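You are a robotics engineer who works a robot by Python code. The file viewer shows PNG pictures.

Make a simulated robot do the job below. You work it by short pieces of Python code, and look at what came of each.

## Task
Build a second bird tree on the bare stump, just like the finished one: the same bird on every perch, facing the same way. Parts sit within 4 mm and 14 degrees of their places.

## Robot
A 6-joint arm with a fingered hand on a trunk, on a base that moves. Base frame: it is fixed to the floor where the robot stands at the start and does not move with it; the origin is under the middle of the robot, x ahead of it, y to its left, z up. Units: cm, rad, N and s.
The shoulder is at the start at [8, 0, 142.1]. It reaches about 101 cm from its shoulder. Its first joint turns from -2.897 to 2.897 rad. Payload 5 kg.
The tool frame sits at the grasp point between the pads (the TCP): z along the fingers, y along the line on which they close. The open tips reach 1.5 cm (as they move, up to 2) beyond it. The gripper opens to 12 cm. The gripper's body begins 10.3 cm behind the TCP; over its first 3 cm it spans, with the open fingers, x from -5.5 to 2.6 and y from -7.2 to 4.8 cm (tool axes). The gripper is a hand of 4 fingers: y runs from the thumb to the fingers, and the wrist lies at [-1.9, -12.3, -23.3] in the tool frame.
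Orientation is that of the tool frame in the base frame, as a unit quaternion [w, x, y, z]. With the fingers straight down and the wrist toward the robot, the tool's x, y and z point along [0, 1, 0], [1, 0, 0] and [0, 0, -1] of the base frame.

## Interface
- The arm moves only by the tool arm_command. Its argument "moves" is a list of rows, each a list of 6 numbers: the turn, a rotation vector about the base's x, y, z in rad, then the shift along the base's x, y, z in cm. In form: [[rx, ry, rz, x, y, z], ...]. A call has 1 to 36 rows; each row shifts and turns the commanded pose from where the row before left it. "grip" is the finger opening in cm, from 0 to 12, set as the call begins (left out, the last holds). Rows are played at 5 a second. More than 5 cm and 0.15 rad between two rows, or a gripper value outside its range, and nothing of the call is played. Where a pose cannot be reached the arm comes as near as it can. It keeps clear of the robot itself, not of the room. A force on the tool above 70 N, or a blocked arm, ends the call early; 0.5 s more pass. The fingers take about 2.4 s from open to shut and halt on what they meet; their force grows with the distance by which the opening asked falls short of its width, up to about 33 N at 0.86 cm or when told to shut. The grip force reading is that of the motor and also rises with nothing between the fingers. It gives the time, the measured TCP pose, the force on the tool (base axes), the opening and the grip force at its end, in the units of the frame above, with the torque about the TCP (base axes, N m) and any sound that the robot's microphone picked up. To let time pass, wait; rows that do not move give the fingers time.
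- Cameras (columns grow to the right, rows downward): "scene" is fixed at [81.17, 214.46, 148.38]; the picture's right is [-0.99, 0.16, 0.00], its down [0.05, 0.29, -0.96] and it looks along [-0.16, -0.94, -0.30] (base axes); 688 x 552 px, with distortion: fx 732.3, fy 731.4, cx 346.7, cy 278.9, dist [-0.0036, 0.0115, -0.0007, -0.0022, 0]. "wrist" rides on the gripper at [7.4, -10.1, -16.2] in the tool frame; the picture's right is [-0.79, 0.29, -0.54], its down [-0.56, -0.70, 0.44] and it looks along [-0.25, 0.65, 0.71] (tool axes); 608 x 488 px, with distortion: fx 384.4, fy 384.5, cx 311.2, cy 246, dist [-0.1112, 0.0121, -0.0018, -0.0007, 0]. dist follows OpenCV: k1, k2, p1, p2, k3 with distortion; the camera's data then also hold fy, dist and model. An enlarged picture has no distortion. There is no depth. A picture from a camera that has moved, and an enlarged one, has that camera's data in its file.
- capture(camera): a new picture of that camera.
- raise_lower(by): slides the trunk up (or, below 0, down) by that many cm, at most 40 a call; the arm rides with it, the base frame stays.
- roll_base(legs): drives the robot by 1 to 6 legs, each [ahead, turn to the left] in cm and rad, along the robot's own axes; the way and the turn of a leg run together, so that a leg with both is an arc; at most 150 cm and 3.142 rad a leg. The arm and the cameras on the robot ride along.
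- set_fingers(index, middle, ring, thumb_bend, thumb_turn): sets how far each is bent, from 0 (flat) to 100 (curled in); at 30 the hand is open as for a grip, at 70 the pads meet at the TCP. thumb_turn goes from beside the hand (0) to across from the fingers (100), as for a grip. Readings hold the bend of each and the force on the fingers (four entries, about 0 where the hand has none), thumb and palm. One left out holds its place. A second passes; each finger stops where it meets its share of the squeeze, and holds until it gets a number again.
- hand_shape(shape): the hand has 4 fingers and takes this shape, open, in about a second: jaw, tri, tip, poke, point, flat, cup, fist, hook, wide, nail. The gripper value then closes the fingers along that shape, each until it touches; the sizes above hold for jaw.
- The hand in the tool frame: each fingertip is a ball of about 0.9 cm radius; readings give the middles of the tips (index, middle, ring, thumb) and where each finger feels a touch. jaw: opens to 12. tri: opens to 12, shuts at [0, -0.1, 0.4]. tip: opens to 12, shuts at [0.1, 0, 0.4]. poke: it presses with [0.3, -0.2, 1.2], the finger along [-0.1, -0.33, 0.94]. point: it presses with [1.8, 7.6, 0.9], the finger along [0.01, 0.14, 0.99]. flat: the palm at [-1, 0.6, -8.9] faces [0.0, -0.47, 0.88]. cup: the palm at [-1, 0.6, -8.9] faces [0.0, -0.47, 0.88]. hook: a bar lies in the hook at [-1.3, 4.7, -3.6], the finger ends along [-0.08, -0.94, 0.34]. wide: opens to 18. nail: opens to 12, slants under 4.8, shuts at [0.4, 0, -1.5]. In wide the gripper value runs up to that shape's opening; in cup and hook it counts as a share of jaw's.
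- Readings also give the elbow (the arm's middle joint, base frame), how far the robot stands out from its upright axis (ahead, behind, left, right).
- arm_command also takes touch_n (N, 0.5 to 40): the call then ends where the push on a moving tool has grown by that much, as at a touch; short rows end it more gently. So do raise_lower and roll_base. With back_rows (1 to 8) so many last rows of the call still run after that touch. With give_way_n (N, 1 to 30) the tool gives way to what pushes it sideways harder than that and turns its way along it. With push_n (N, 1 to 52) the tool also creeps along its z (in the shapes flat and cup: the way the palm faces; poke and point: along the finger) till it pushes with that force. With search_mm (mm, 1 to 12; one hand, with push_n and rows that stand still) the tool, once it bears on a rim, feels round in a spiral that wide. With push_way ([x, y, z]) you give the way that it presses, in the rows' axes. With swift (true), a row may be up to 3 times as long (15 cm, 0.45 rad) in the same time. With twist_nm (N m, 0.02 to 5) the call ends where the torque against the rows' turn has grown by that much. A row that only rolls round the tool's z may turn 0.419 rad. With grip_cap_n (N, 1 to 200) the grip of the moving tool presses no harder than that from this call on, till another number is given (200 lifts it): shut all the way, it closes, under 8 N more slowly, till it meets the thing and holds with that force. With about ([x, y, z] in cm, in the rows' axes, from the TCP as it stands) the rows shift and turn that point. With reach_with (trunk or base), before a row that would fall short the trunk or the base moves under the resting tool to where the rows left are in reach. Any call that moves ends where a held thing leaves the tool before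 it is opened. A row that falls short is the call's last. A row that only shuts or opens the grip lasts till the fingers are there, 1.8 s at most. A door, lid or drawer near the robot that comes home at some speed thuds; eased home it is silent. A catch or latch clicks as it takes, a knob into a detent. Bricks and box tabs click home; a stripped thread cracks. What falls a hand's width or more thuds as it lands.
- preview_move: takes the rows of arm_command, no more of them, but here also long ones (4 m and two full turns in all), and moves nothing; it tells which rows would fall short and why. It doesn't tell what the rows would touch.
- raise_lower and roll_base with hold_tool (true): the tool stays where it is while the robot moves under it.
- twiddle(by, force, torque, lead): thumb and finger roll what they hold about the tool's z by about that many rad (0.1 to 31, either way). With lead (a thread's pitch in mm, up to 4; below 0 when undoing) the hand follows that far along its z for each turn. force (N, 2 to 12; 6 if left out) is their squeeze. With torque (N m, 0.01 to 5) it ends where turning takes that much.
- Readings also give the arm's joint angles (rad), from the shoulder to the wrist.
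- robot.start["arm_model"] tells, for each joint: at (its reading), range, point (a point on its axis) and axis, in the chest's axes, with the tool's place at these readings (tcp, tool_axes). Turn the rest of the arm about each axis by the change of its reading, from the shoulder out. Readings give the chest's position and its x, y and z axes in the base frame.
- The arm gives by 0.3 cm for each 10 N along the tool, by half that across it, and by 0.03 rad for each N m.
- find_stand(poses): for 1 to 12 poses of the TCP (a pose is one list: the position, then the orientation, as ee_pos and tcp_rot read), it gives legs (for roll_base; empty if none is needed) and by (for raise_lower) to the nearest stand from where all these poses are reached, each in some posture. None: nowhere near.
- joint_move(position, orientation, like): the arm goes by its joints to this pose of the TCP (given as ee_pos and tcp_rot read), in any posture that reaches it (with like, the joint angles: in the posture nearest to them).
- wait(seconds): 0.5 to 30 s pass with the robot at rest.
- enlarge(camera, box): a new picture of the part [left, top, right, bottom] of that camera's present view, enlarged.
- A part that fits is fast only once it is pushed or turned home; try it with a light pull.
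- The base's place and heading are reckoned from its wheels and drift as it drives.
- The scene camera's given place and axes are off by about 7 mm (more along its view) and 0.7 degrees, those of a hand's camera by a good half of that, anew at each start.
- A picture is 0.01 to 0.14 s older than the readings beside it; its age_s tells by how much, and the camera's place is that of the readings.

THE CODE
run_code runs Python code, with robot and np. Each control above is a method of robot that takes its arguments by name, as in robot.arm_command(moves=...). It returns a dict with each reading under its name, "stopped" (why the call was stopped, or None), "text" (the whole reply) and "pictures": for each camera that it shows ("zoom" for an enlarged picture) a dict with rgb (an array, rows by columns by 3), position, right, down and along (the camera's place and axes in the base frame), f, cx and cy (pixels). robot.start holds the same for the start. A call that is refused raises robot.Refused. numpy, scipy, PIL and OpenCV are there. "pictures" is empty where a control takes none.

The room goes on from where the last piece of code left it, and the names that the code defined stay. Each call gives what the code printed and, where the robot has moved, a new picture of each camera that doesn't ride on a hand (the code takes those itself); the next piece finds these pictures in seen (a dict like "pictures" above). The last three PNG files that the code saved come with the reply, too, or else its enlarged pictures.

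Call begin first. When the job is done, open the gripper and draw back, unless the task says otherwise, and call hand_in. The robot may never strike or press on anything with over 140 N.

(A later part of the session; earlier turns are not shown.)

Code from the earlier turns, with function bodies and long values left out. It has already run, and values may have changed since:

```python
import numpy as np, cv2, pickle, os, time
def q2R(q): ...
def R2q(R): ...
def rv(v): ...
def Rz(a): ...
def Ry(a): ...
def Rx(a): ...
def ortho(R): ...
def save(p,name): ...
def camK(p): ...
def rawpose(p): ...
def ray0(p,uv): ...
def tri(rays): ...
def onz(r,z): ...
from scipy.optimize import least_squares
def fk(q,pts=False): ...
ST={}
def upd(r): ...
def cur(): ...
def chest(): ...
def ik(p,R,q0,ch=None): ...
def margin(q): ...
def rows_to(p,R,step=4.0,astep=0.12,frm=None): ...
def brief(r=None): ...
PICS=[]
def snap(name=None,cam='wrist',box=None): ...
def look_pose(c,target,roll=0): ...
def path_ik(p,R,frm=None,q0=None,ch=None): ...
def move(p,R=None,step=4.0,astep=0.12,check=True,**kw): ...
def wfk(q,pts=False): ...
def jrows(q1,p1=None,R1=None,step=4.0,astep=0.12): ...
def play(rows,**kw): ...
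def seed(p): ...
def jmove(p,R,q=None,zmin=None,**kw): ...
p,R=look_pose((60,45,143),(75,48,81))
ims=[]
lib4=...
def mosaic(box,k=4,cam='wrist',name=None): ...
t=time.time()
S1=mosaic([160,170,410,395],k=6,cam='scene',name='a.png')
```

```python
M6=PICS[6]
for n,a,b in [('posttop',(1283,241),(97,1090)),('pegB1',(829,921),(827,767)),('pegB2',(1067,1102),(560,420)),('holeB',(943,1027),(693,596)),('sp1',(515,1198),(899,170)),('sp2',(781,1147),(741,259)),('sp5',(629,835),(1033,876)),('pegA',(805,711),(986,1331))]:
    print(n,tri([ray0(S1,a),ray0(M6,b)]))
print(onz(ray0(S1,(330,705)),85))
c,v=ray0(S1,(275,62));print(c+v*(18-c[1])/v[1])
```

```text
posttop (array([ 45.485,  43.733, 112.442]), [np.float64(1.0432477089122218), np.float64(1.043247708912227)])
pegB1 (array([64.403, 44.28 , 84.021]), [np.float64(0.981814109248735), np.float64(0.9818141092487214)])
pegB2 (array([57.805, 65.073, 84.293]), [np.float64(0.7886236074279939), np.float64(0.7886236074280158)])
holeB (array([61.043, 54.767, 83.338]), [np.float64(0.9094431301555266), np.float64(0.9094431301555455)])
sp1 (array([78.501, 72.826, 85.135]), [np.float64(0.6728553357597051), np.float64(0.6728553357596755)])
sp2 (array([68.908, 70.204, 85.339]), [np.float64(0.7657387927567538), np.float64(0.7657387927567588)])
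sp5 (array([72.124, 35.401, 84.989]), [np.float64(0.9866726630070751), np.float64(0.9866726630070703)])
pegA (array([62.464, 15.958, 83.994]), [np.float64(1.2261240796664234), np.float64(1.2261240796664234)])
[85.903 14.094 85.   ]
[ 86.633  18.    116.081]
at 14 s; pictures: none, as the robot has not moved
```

```python
lib5=r'''
def seg(a,b,r0,r1,n):
    s=np.linspace(0,1,n)[:,None];return np.c_[np.array(a)*(1-s)+np.array(b)*s,r0*(1-s)+r1*s]
def hand_spheres(tips=None):
    tips=np.array(tips if tips is not None else ST['fingertips'])
    S=[]
    for i,x in enumerate([0.9,-1.4,-3.6]): S.append(seg([x,3.2,-9.0],tips[i],1.8,1.1,6))
    S.append(seg([1.2,-4.3,-12.5],tips[3],2.2,1.1,7))
    for x in [0.6,-3.6]: S.append(seg([x,2.5,-10],[x,-5,-14],2.4,2.4,5))
    S.append(seg([-1.6,-5,-14],[-1.9,-12.3,-23.3],4.2,5.0,5))
    S.append(seg([7.4,-10.1,-16.2],[8.2,-12,-18.5],3.0,3.0,2))
    return np.vstack(S)
def robot_spheres(q,tips=None,ch=None):
    cp,cR=ch if ch is not None else chest()
    a,B,P=fk(np.array(q,float),True);a=cR@a+cp;B=cR@B;P=P@cR.T+cp
    H=hand_spheres(tips).copy();H[:,:3]=H[:,:3]@B.T+a
    A=np.vstack([seg(P[1],P[3],7,6.5,8),seg(P[3],P[4],6.5,5.5,3),seg(P[4],P[5],5.5,5.5,6)])
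    return H,A
OBS={'tree1':(86,15,15,0,100),'tree2':(86,15,11,0,108),'tree3':(86,15,7,0,117),'post':(45.5,43.5,1.5,0,113),'stump':(45.5,43.5,8,0,85),'table':(60,30,300,0,81.5),'board':(72,112,22,0,112)}
def cyl_d(S,o):
    dr=np.hypot(S[:,0]-o[0],S[:,1]-o[1])-o[2];dz=np.maximum(S[:,2]-o[4],o[3]-S[:,2])
    return np.where((dr>0)|(dz>0),np.hypot(np.maximum(dr,0),np.maximum(dz,0)),np.maximum(dr,dz))-S[:,3]
def clear(q,tips=None,skip=()):
    H,A=robot_spheres(q,tips);S=np.vstack([H,A])
    return min((float(cyl_d(S,o).min()),n) for n,o in OBS.items() if n not in skip)
def jclear(q1,q0=None,**kw):
    q0=np.array(q0 if q0 is not None else ST['joint angles'])
    return min(clear(q0+(np.array(q1)-q0)*s,**kw) for s in np.linspace(0,1,25))
def solve(p,R,ch=None):
    best=None
    for d in [np.zeros(7),np.array([0,0,0,0,1.2,0,-1.2]),np.array([0,0,0,0,-1.2,0,1.2]),np.array([0,0,0,0,1.2,0,1.2]),np.array([0,0,0,0,-1.2,0,-1.2])]:
        q,e=ik(p,R,seed(p)+d,ch)
        if best is None or e<best[1]: best=(q,e)
        if e<1e-3: break
    return best
def view(c,t,roll=0,go=True,minc=3):
    p,R=look_pose(c,t,roll);q,e=solve(p,R);cl=jclear(q)
    print(c,t,roll,'e %.3f'%e,'margin %.2f'%margin(q),q,cl)
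    if go:
        if e>2e-3 or cl[0]<minc: raise RuntimeError('bad view')
        jmove(p,R,q);upd(robot.wait(seconds=0.5))
'''
open('lib5.py','w').write(lib5); exec(lib5)
for c,t,ro in [((58,12,138),(72,10,81),0),((52,10,130),(62,10,81),0),((72,20,146),(90,16,90),0),((55,5,125),(86,15,98),0),((70,-15,130),(86,15,98),0),((66,40,135),(86,15,98),0),((66,50,125),(72,52,81),60),((66,50,125),(72,52,81),-60),((66,52,120),(72,55,81),0)]:
    view(c,t,ro,go=False)
```

```text
(58, 12, 138) (72, 10, 81) 0 e 0.195 margin 0.00 [-0.016  0.501  0.     1.782  0.284 -2.007  0.009] (0.6786899965798656, 'tree3')
(52, 10, 130) (62, 10, 81) 0 e 0.097 margin 0.00 [ 0.014  0.305  0.     1.863  0.292 -2.007 -0.032] (0.5818747775662085, 'tree2')
(72, 20, 146) (90, 16, 90) 0 e 0.000 margin 0.10 [-0.153  1.037  0.     1.069  0.144 -1.909 -0.014] (4.075822983635193, 'tree3')
(55, 5, 125) (86, 15, 98) 0 e 0.000 margin 0.63 [ 0.126  0.317  0.     1.693  0.578 -1.373 -0.371] (-4.839404693855434, 'tree3')
(70, -15, 130) (86, 15, 98) 0 e 0.016 margin 0.17 [ 0.383  1.091  0.     0.208  0.996 -1.523 -0.669] (-6.833994144841105, 'tree3')
(66, 40, 135) (86, 15, 98) 0 e 0.000 margin 0.19 [-0.521  1.002  0.     0.933 -0.448 -1.814  0.116] (2.975302326774313, 'tree3')
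(66, 50, 125) (72, 52, 81) 60 e 0.000 margin 0.63 [-0.607  0.888  0.     0.665  0.177 -1.246  0.982] (14.787566965222045, 'post')
(66, 50, 125) (72, 52, 81) -60 e 0.457 margin 0.17 [-0.671  1.176  0.     0.208  0.027 -1.161 -1.035] (12.039422929890469, 'post')
(66, 52, 120) (72, 55, 81) 0 e 0.335 margin 0.17 [-0.606  1.081  0.     0.208  0.224 -0.981 -0.12 ] (11.558383988525739, 'post')
at 14 s; pictures: none, as the robot has not moved
```

```python
view((66,50,125),(72,52,81),60)
m=mosaic([40,20,480,488],k=3,name='a.png')
view((66,40,143),(84,22,90),20)
m=mosaic([40,20,480,488],k=3,name='b.png')
```

```text
(66, 50, 125) (72, 52, 81) 60 e 0.000 margin 0.63 [-0.607  0.888  0.     0.665  0.177 -1.246  0.982] (14.787566965222045, 'post')
jmove err [0.355 0.175 0.119] [-0.055 -0.114 -0.272] q [-0.607, 0.909, 0.0, 0.628, 0.175, -1.229, 0.983]
mosaic id 10 (1568, 1486, 3)
(66, 40, 143) (84, 22, 90) 20 e 0.000 margin 0.05 [-0.485  0.986  0.     1.144 -0.169 -1.956  0.365] (7.529968997587458, 'tree3')
jmove err [-0.398 -0.244  0.156] [0.197 0.169 0.307] q [-0.483, 0.977, 0.0, 1.164, -0.164, -1.967, 0.361]
mosaic id 12 (1568, 1486, 3)
at 19 s; pictures: scene, a.png, b.png
```

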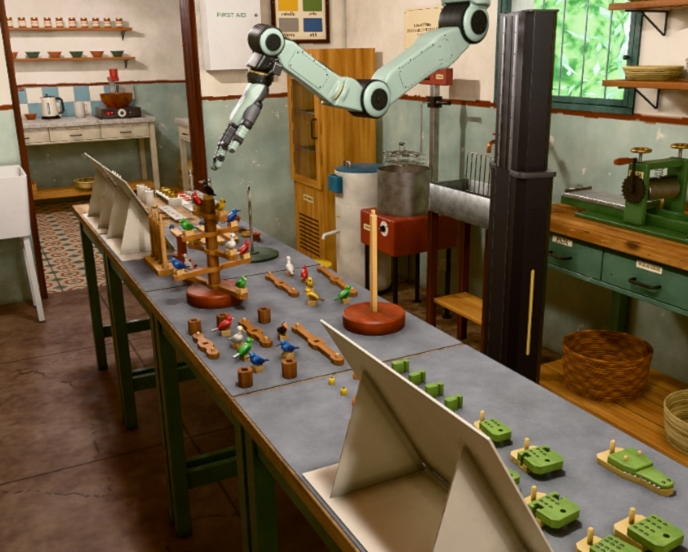

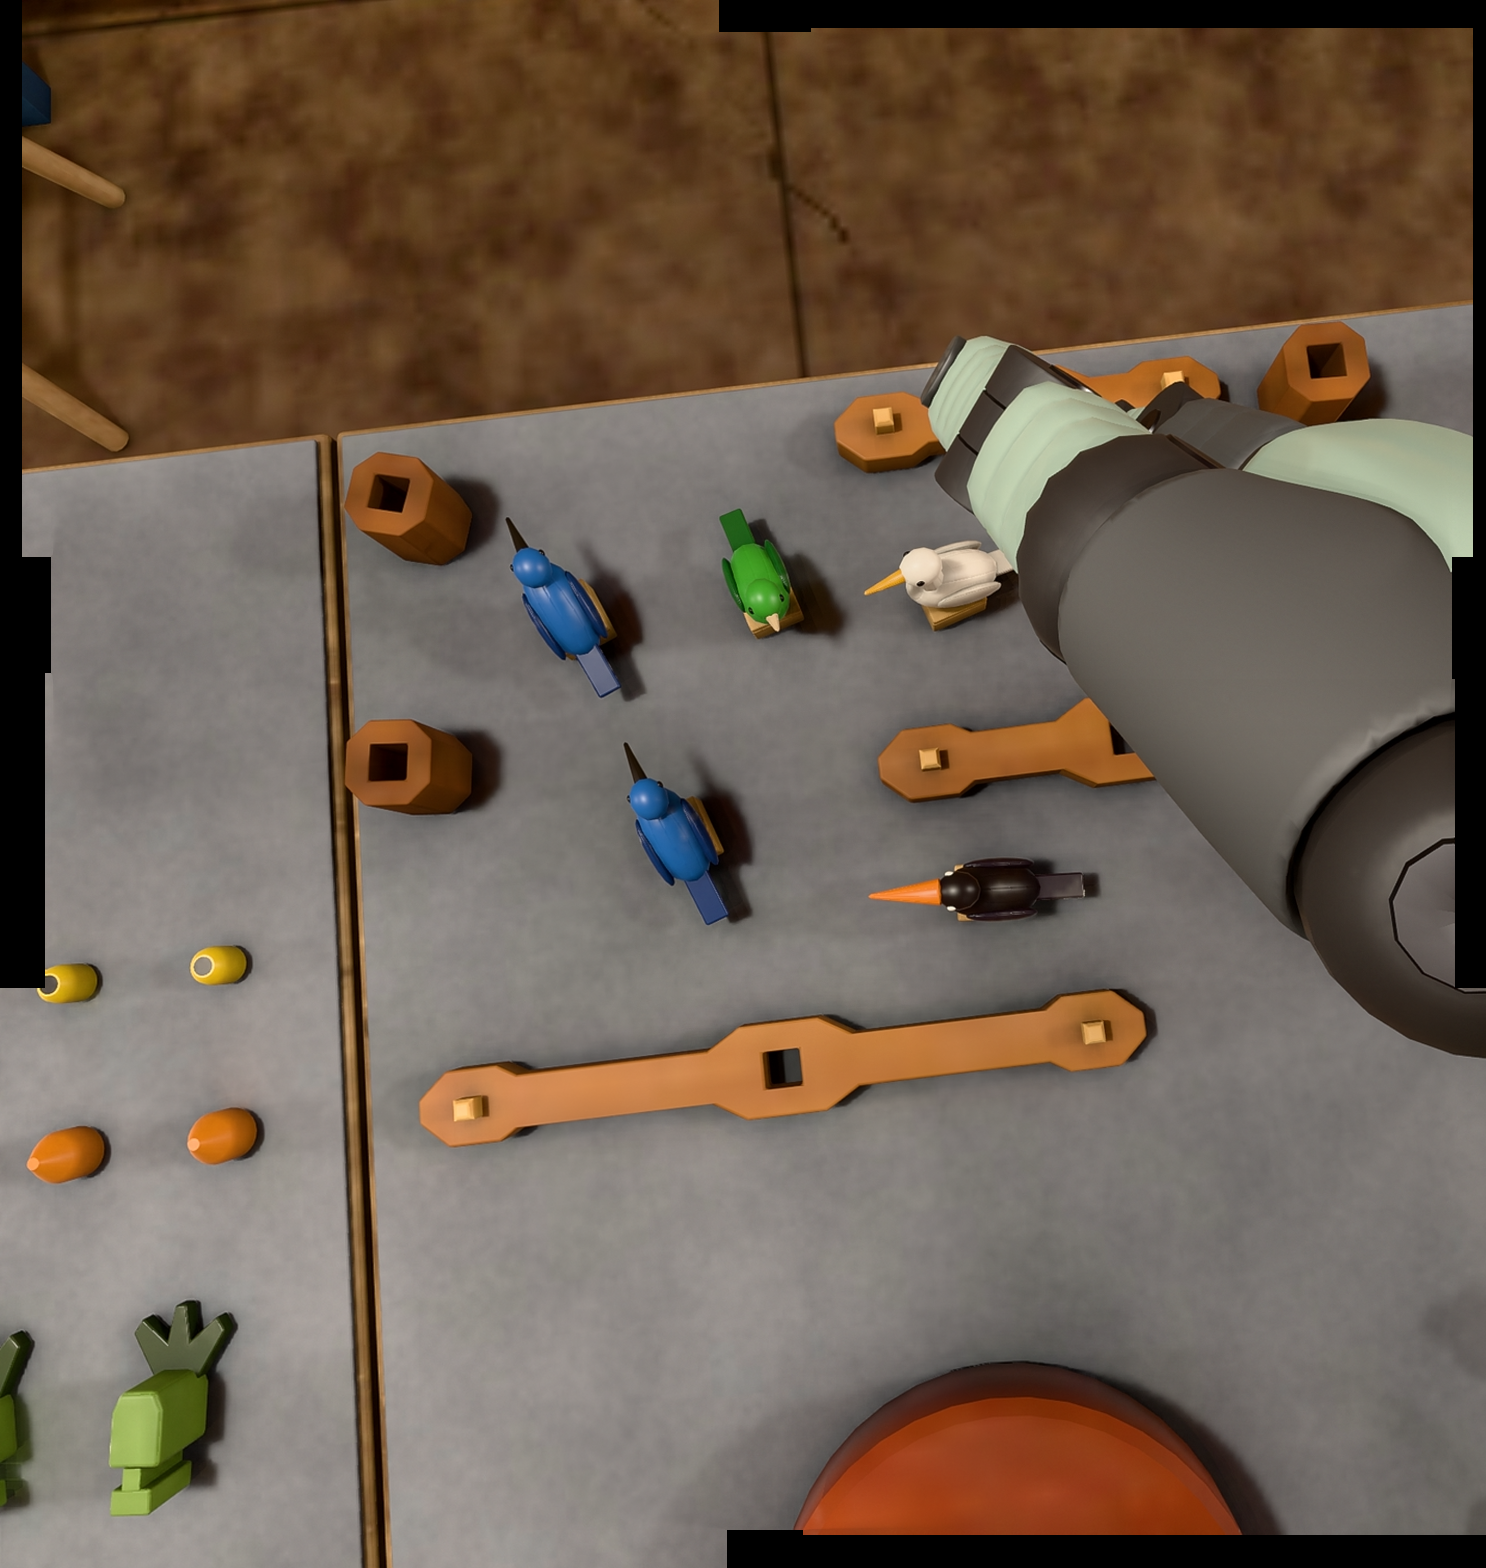

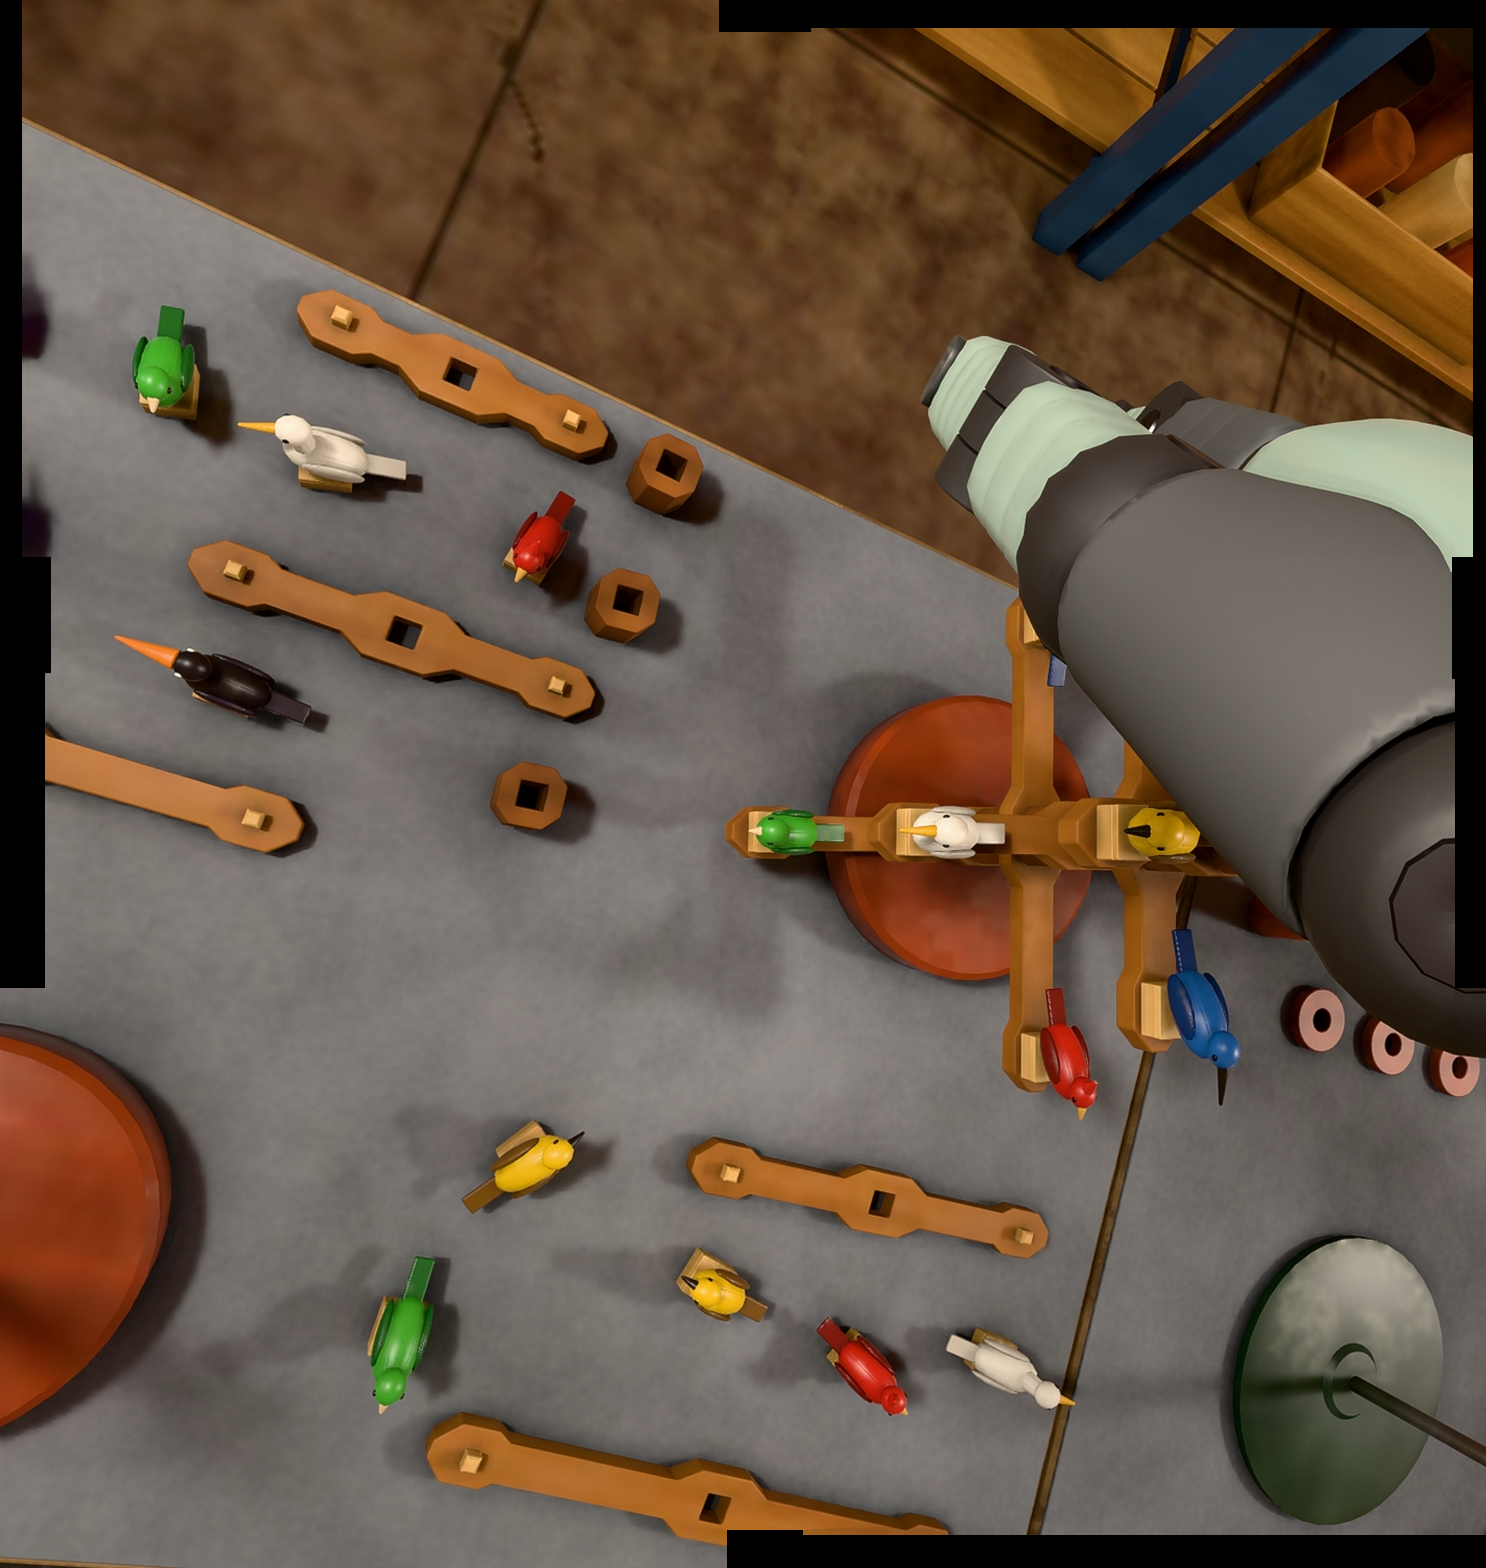

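```python
def find_views(t,cs,rolls=(-60,-30,0,30,60,90),minc=4,mm=0.08):
    out=[]
    for c in cs:
        for ro in rolls:
            p,R=look_pose(c,t,ro);q,e=ik(p,R,seed(p))
            if e<1e-3 and margin(q)>mm and q[3]>0.35:
                cl=clear(q)
                if cl[0]>minc: out.append((c,ro,round(margin(q),2),round(cl[0],1),round(jclear(q)[0],1)))
    return out
print(find_views((62,8,81),[(50,10,125),(55,5,122),(60,5,125),(58,20,122),(60,-10,128)]))
print(find_views((86,15,98),[(60,-15,130),(65,-15,135),(55,-5,128),(52,10,120),(50,-20,120)]))
```

```text
[((50, 10, 125), 30, 0.19, 8.6, -1.7), ((50, 10, 125), 60, 0.35, 11.4, -1.8), ((50, 10, 125), 90, 0.42, 14.9, -1.4), ((55, 5, 122), 0, 0.14, 5.0, -3.0), ((55, 5, 122), 30, 0.24, 6.9, -2.9), ((55, 5, 122), 60, 0.37, 10.3, -3.1), ((55, 5, 122), 90, 0.47, 11.9, -2.5), ((60, 5, 125), 30, 0.09, 5.4, -2.2), ((60, 5, 125), 60, 0.18, 8.9, -2.1), ((60, 5, 125), 90, 0.25, 11.8, -1.3), ((58, 20, 122), 60, 0.19, 5.8, -1.3), ((58, 20, 122), 90, 0.27, 9.1, -0.4), ((60, -10, 128), 90, 0.12, 17.4, -2.1)]
[((60, -15, 130), -60, 0.2, 5.9, -2.5), ((60, -15, 130), -30, 0.25, 7.2, -4.5), ((60, -15, 130), 0, 0.32, 9.2, -4.9), ((60, -15, 130), 30, 0.42, 9.5, -4.8), ((60, -15, 130), 60, 0.54, 10.3, -4.9), ((60, -15, 130), 90, 0.65, 10.1, -5.2), ((65, -15, 135), -60, 0.16, 5.6, -1.2), ((65, -15, 135), -30, 0.2, 6.8, -3.0), ((65, -15, 135), 0, 0.24, 9.3, -4.7), ((65, -15, 135), 30, 0.32, 10.2, -5.4), ((65, -15, 135), 60, 0.41, 10.7, -5.4), ((65, -15, 135), 90, 0.48, 11.1, -4.8), ((55, -5, 128), 0, 0.46, 5.2, -4.9), ((55, -5, 128), 30, 0.6, 5.9, -4.7), ((55, -5, 128), 60, 0.78, 6.7, -4.6), ((55, -5, 128), 90, 0.69, 7.2, -4.6), ((50, -20, 120), -60, 0.29, 12.9, -3.8), ((50, -20, 120), -30, 0.31, 13.0, -3.5), ((50, -20, 120), 0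, 0.37, 13.5, -2.8), ((50, -20, 120), 30, 0.46, 13.6, -4.2), ((50, -20, 120), 60, 0.6, 12.9, -5.1), ((50, -20, 120), 90, 0.76, 12.6, -5.3)]
at 19 s; pictures: none, as the robot has not moved
```

```python
lib6=r'''
def plan(q1,minc=4,n=400,**kw):
    q0=np.array(ST['joint angles'],float);q1=np.array(q1,float)
    need=min(minc,clear(q0,**kw)[0]-0.3,clear(q1,**kw)[0]-0.3)
    if jclear(q1,q0,**kw)[0]>=need: return [q1]
    rng=np.random.default_rng(1);C=[]
    for i in range(n):
        s=rng.uniform(0.1,0.9);v=q0+(q1-q0)*s+rng.normal(size=7)*np.array([.2,.3,0,.4,.25,.35,.25])*rng.uniform(0.3,1.3)
        if margin(v)<0.05 or v[3]<0.4 or abs(v[5])<0.25: continue
        C.append((np.linalg.norm(v-q0)+np.linalg.norm(q1-v),i,v))
    for _,_,v in sorted(C):
        if clear(v,**kw)[0]>need and jclear(v,q0,**kw)[0]>=need and jclear(q1,v,**kw)[0]>=need: return [v,q1]
    raise RuntimeError('no plan')
def goto(p,R,q=None,minc=4,**kw):
    if q is None:
        q,e=solve(p,R)
        if e>2e-3: raise RuntimeError('no ik %.3f %s'%(e,q))
    path=plan(q,minc,**kw)
    for v in path[:-1]:
        a,B=wfk(v);jmove(a,B,v)
    return jmove(p,R,q)
def view(c,t,roll=0,minc=3):
    p,R=look_pose(c,t,roll);q,e=solve(p,R)
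    if e>2e-3 or clear(q)[0]<minc: raise RuntimeError('bad view %s %s'%(e,clear(q)))
    goto(p,R,q);upd(robot.wait(seconds=0.5))
'''
open('lib6.py','w').write(lib6); exec(lib6)
view((55,5,122),(64,8,81),30)
m=mosaic([40,20,480,488],k=3,name='a.png')
view((65,-15,135),(88,8,98),0)
m=mosaic([60,80,400,420],k=4,name='b.png')
```

```text
jmove err [ 0.354 -0.026 -0.32 ] [-0.333 -0.197 -0.325] q [-0.066, 0.81, 0.0, 1.969, 0.007, -1.721, 0.312]
jmove err [-0.185  0.06   0.142] [0.407 0.227 0.029] q [0.14, 0.188, 0.0, 1.751, 0.382, -1.728, 0.387]
mosaic id 14 (1568, 1486, 3)
jmove err [-0.077  0.22   0.272] [-0.139 -0.056 -0.076] q [0.295, 0.478, 0.0, 1.567, 0.613, -1.738, 0.264]
jmove err [ 0.187  0.096 -0.231] [ 0.133 -0.024  0.151] q [0.429, 0.761, 0.0, 1.073, 0.894, -1.707, -0.281]
mosaic id 16 (1472, 1459, 3)
at 31 s; pictures: scene, a.png, b.png
```

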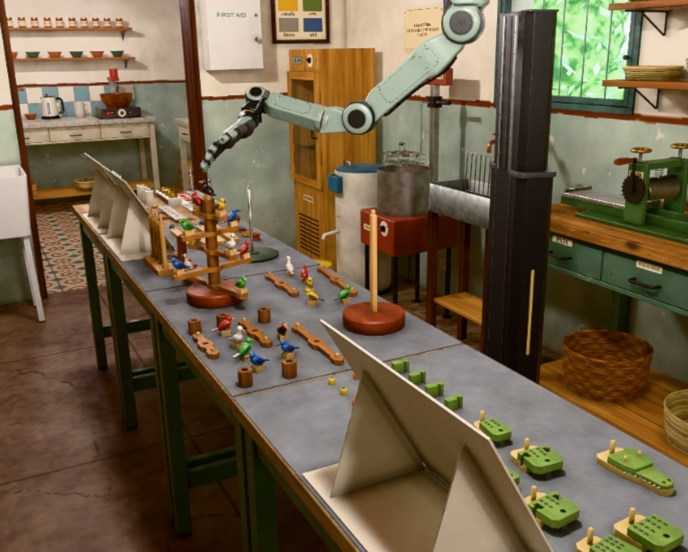

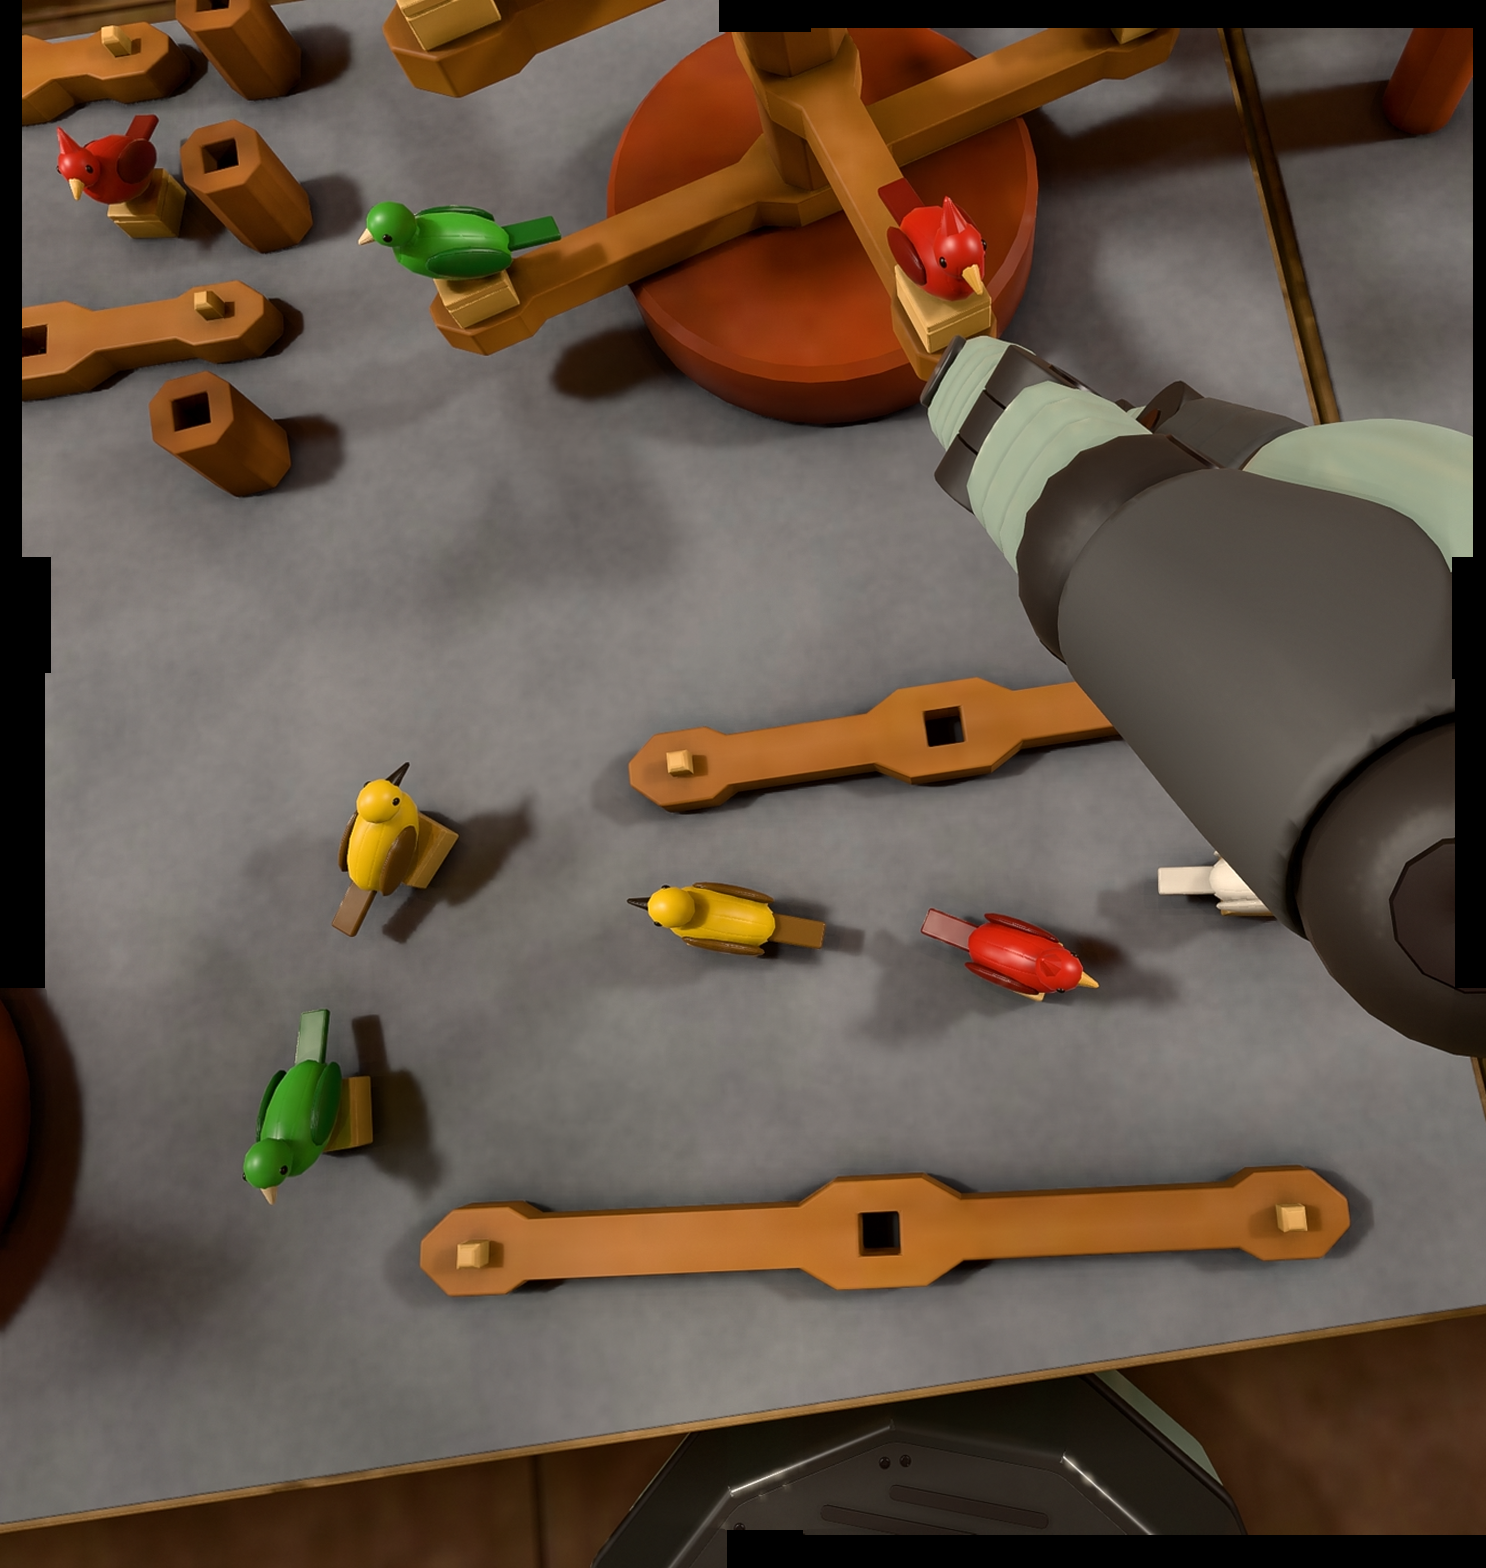

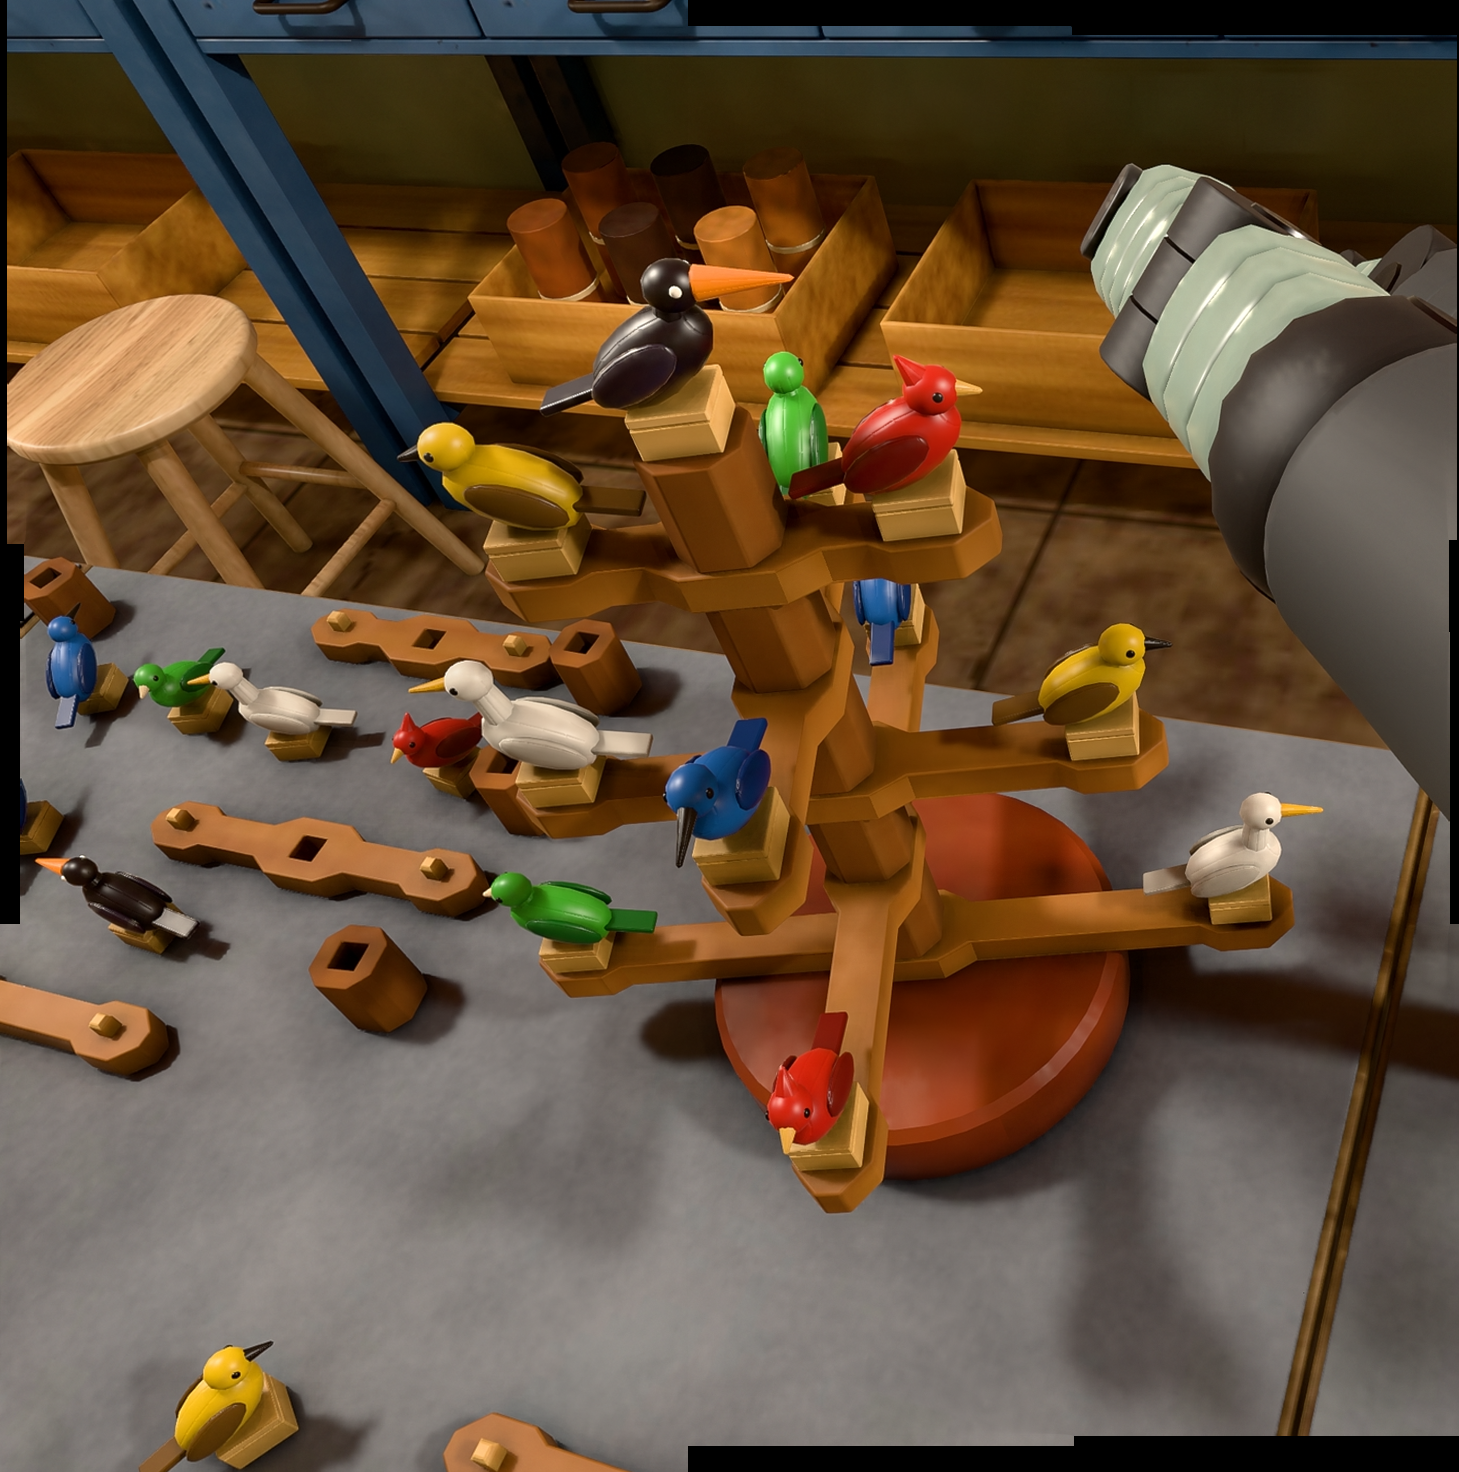

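```python
OB={6:dict(L2a=(560,420),L2b=(827,767),L2h=(693,596),L4a=(931,578),L4b=(1101,797),L4h=(1013,688),sp1=(899,170),sp2=(741,259),sp5=(1033,876),sp4=(1199,762),L3a=(986,1331),L1a=(630,1433),post=(97,1090)),
10:dict(L2a=(467,1108),L2b=(1094,1032),L2h=(783,1068),L4a=(930,759),L5a=(883,417),sp1=(389,494),sp2=(388,762),sp3=(1326,361)),
12:dict(L5a=(342,316),L5h=(460,373),L5b=(574,419),L4a=(235,570),L4h=(404,632),L4b=(557,686),L2b=(254,819),sp3=(671,464),sp4=(628,599),sp5=(531,795),L3a=(731,1174),L3h=(881,1203),L3b=(1025,1238),L1a=(470,1463),L1h=(714,1507)),
14:dict(L3a=(679,762),L3h=(943,726),L1a=(471,1255),L1h=(880,1233),L1b=(1292,1218),L4b=(206,299),sp5=(191,410),sp4=(220,155),L5b=(114,36)),
16:dict(L5a=(338,619),L5h=(430,640),L5b=(514,644),L4a=(179,816),L4h=(308,848),L4b=(433,866),L2b=(104,1022),sp5=(346,956),sp3=(580,643),sp1=(45,577),L3a=(487,1452)),
8:dict(L2a=(1067,1102),L2b=(829,921),L2h=(943,1027),L4a=(638,1001),L4b=(509,889),L4h=(574,964),L5a=(320,1067),L5b=(234,974),L5h=(280,1041),sp1=(515,1198),sp2=(781,1147),sp3=(210,902),sp5=(629,835),L3a=(805,711),L3b=(661,615),L3h=(732,678),L1b=(973,571),L1h=(1059,652),post=(1283,241))}
lib7=r'''
CAL={'wrist':np.zeros(6),'scene':np.zeros(6)}
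def campose(p,cal=None,d=None):
    c,R=rawpose(p) if '_raw' not in p else p['_raw']
    p['_raw']=(c,R)
    k=(cal or CAL)[p.get('cam','scene')]
    c=c+R@k[:3];R=R@cv2.Rodrigues(np.array(k[3:],float))[0]
    if d is None: d=p.get('d')
    if d is not None: c=c+d[:3];R=cv2.Rodrigues(np.array(d[3:],float))[0]@R
    return c,R
def proj(p,X,cal=None,d=None):
    c,R=campose(p,cal,d);Y=(np.atleast_2d(X)-c)@R;n=Y[:,:2]/Y[:,2:]
    if 'dist' in p:
        k1,k2,p1,p2,k3=p['dist'];r2=(n**2).sum(1);x,y=n.T;g=1+k1*r2+k2*r2*r2
        n=np.c_[x*g+2*p1*x*y+p2*(r2+2*x*x),y*g+p1*(r2+2*y*y)+2*p2*x*y]
    return n*[p['f'],p.get('fy',p['f'])]+[p['cx'],p['cy']]
def ray(p,uv):
    K,d=camK(p);c,R=campose(p)
    n=cv2.undistortPoints(np.array([[uv]],float),K,d)[0,0]
    v=R@np.array([n[0],n[1],1]); return c,v/np.linalg.norm(v)
def tri(rays):
    A=np.zeros((3,3));b=np.zeros(3)
    for c,v in rays:
        M=np.eye(3)-np.outer(v,v);A+=M;b+=M@c
    X=np.linalg.solve(A,b)
    return X,[round(float(np.linalg.norm(np.cross(X-c,v))),3) for c,v in rays]
def onz(r,z):
    c,v=r; return c+v*(z-c[2])/v[2]
'''
open('lib7.py','w').write(lib7); exec(lib7)
names=sorted({n for o in OB.values() for n in o})
X0=np.array([tri([ray(PICS[i],o[n]) for i,o in OB.items() if n in o])[0] for n in names])
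def res(x,show=False):
    cal={'wrist':x[:6],'scene':x[6:12]};X=x[12:].reshape(-1,3);out=[]
    for i,o in OB.items():
        e=proj(PICS[i],X[[names.index(n) for n in o]],cal)-np.array(list(o.values()))
        if show: print(i,np.sqrt((e**2).mean()),e.mean(0),np.abs(e).max())
        out.append(e.ravel())
    return np.r_[np.concatenate(out),x[:3]/0.4,x[3:6]/0.008,x[6:9]/1,x[9:12]/0.012]
s=least_squares(res,np.r_[np.zeros(12),X0.ravel()],x_scale='jac');res(s.x,True)
print(s.x[:12]);sd=np.sqrt(np.diag(np.linalg.inv(s.jac.T@s.jac)));print(sd[:15])
PT=dict(zip(names,s.x[12:].reshape(-1,3)))
for n in names: print(n,PT[n])
CAL['wrist']=s.x[:6];CAL['scene']=s.x[6:12]
for i in range(1,6):
    d=PT['L%da'%i]-PT['L%db'%i];print(i,np.linalg.norm(d),np.degrees(np.arctan2(d[1],d[0])))
```

```text
6 1.0344947170240424 [-0.786  0.521] 2.123712378081109
10 1.1592435887141415 [ 0.687 -0.034] 2.3561401261914625
12 1.2179954371512138 [ 0.177 -0.601] 2.8668793310873184
14 1.4365463312991806 [-0.871  0.773] 2.913395602372418
16 1.4670878073277354 [ 0.677 -0.325] 3.920668086351043
8 0.7996556999468143 [-0.003  0.001] 2.3732869476662017
[-0.249  0.164  0.09   0.006  0.007 -0.007  1.256  0.191  0.412 -0.001  0.004  0.025]
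[0.05  0.059 0.04  0.001 0.001 0.    0.182 0.372 0.248 0.002 0.001 0.002 0.036 0.032 0.067]
L1a [45.349 19.387 83.805]
L1b [50.521 -5.392 84.051]
L1h [47.942  6.952 83.118]
L2a [57.123 65.259 83.916]
L2b [63.658 44.443 83.964]
L2h [60.355 54.917 83.117]
L3a [61.632 16.188 83.998]
L3b [67.145 -1.032 84.156]
L3h [64.42   7.524 83.213]
L4a [71.996 51.765 84.015]
L4b [76.5   37.815 84.068]
L4h [74.232 44.888 83.254]
L5a [84.364 55.883 84.038]
L5b [87.76  45.267 84.098]
L5h [86.033 50.699 83.248]
post [ 43.926  43.626 111.283]
sp1 [77.703 72.762 85.443]
sp2 [68.203 70.299 85.354]
sp3 [88.695 40.393 85.557]
sp4 [81.769 37.857 85.534]
sp5 [71.263 35.761 85.492]
1 25.314326137929683 101.78825580880596
2 21.817420230638064 107.43061599326857
3 18.08127991836056 107.75343616843872
4 14.658759442013931 107.8921609997082
5 11.146581870543637 107.74148005813225
at 31 s; pictures: none, as the robot has not moved
```

```python
lib8=r'''
def rect(p,c,yaw,w,h,ppc=80,grid=0.5,axes=None):
    """rectified picture of the plane through c; right = yaw direction"""
    if axes is None:
        ex=Rz(yaw)[:,0];ey=Rz(yaw)[:,1]
    else: ex,ey=axes
    W=int(w*ppc);H=int(h*ppc);u,v=np.meshgrid((np.arange(W)-W/2)/ppc,-(np.arange(H)-H/2)/ppc)
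    X=np.array(c)+u.reshape(-1,1)*ex+v.reshape(-1,1)*ey
    m=proj(p,X).reshape(H,W,2).astype(np.float32)
    im=cv2.remap(p['rgb'],m[...,0],m[...,1],cv2.INTER_CUBIC)
    if grid:
        ov=im.copy()
        for k in range(-int(w/2/grid),int(w/2/grid)+1):
            x=int(W/2+k*grid*ppc);cv2.line(ov,(x,0),(x,H),(0,255,255) if k==0 else (255,255,255),1)
        for k in range(-int(h/2/grid),int(h/2/grid)+1):
            y=int(H/2+k*grid*ppc);cv2.line(ov,(0,y),(W,y),(0,255,255) if k==0 else (255,255,255),1)
        im=cv2.addWeighted(ov,0.3,im,0.7,0)
    return im
def tile(ims,nx):
    h=max(i.shape[0] for i in ims);w=max(i.shape[1] for i in ims);ny=-(-len(ims)//nx)
    o=np.zeros((ny*h,nx*w,3),np.uint8)
    for k,i in enumerate(ims): o[k//nx*h:k//nx*h+i.shape[0],k%nx*w:k%nx*w+i.shape[1]]=i
    return o
'''
open('lib8.py','w').write(lib8); exec(lib8)
a=rect(PICS[14],PT['L1h'],101.79,6,5,100)
b=rect(PICS[14],[*PT['L1a'][:2],83.05],101.79,6,5,100)
c=rect(PICS[10],PT['sp2'],0,6,5,100)
d=rect(PICS[12],PT['sp5'],0,6,5,100)
save(tile([a,b,c,d],2),'a.png')
# side views from the scene camera on vertical planes
ex=np.array([-1,0.1,0]);ex/=np.linalg.norm(ex);ez=np.array([0,0,1.])
a=rect(S1,PT['post']-[0,0,1.5],0,6,5,100,axes=(ex,ez))
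b=rect(S1,PT['sp1']-[0,0,2],0,6,6,100,axes=(ex,ez))
c=rect(S1,PT['L2a']-[0,0,1],0,6,5,100,axes=(ex,ez))
d=rect(S1,[PT['post'][0],PT['post'][1],85],0,6,5,100,axes=(ex,ez))
save(tile([a,b,c,d],2),'b.png')
```

```text
at 31 s; pictures: a.png, b.png
```

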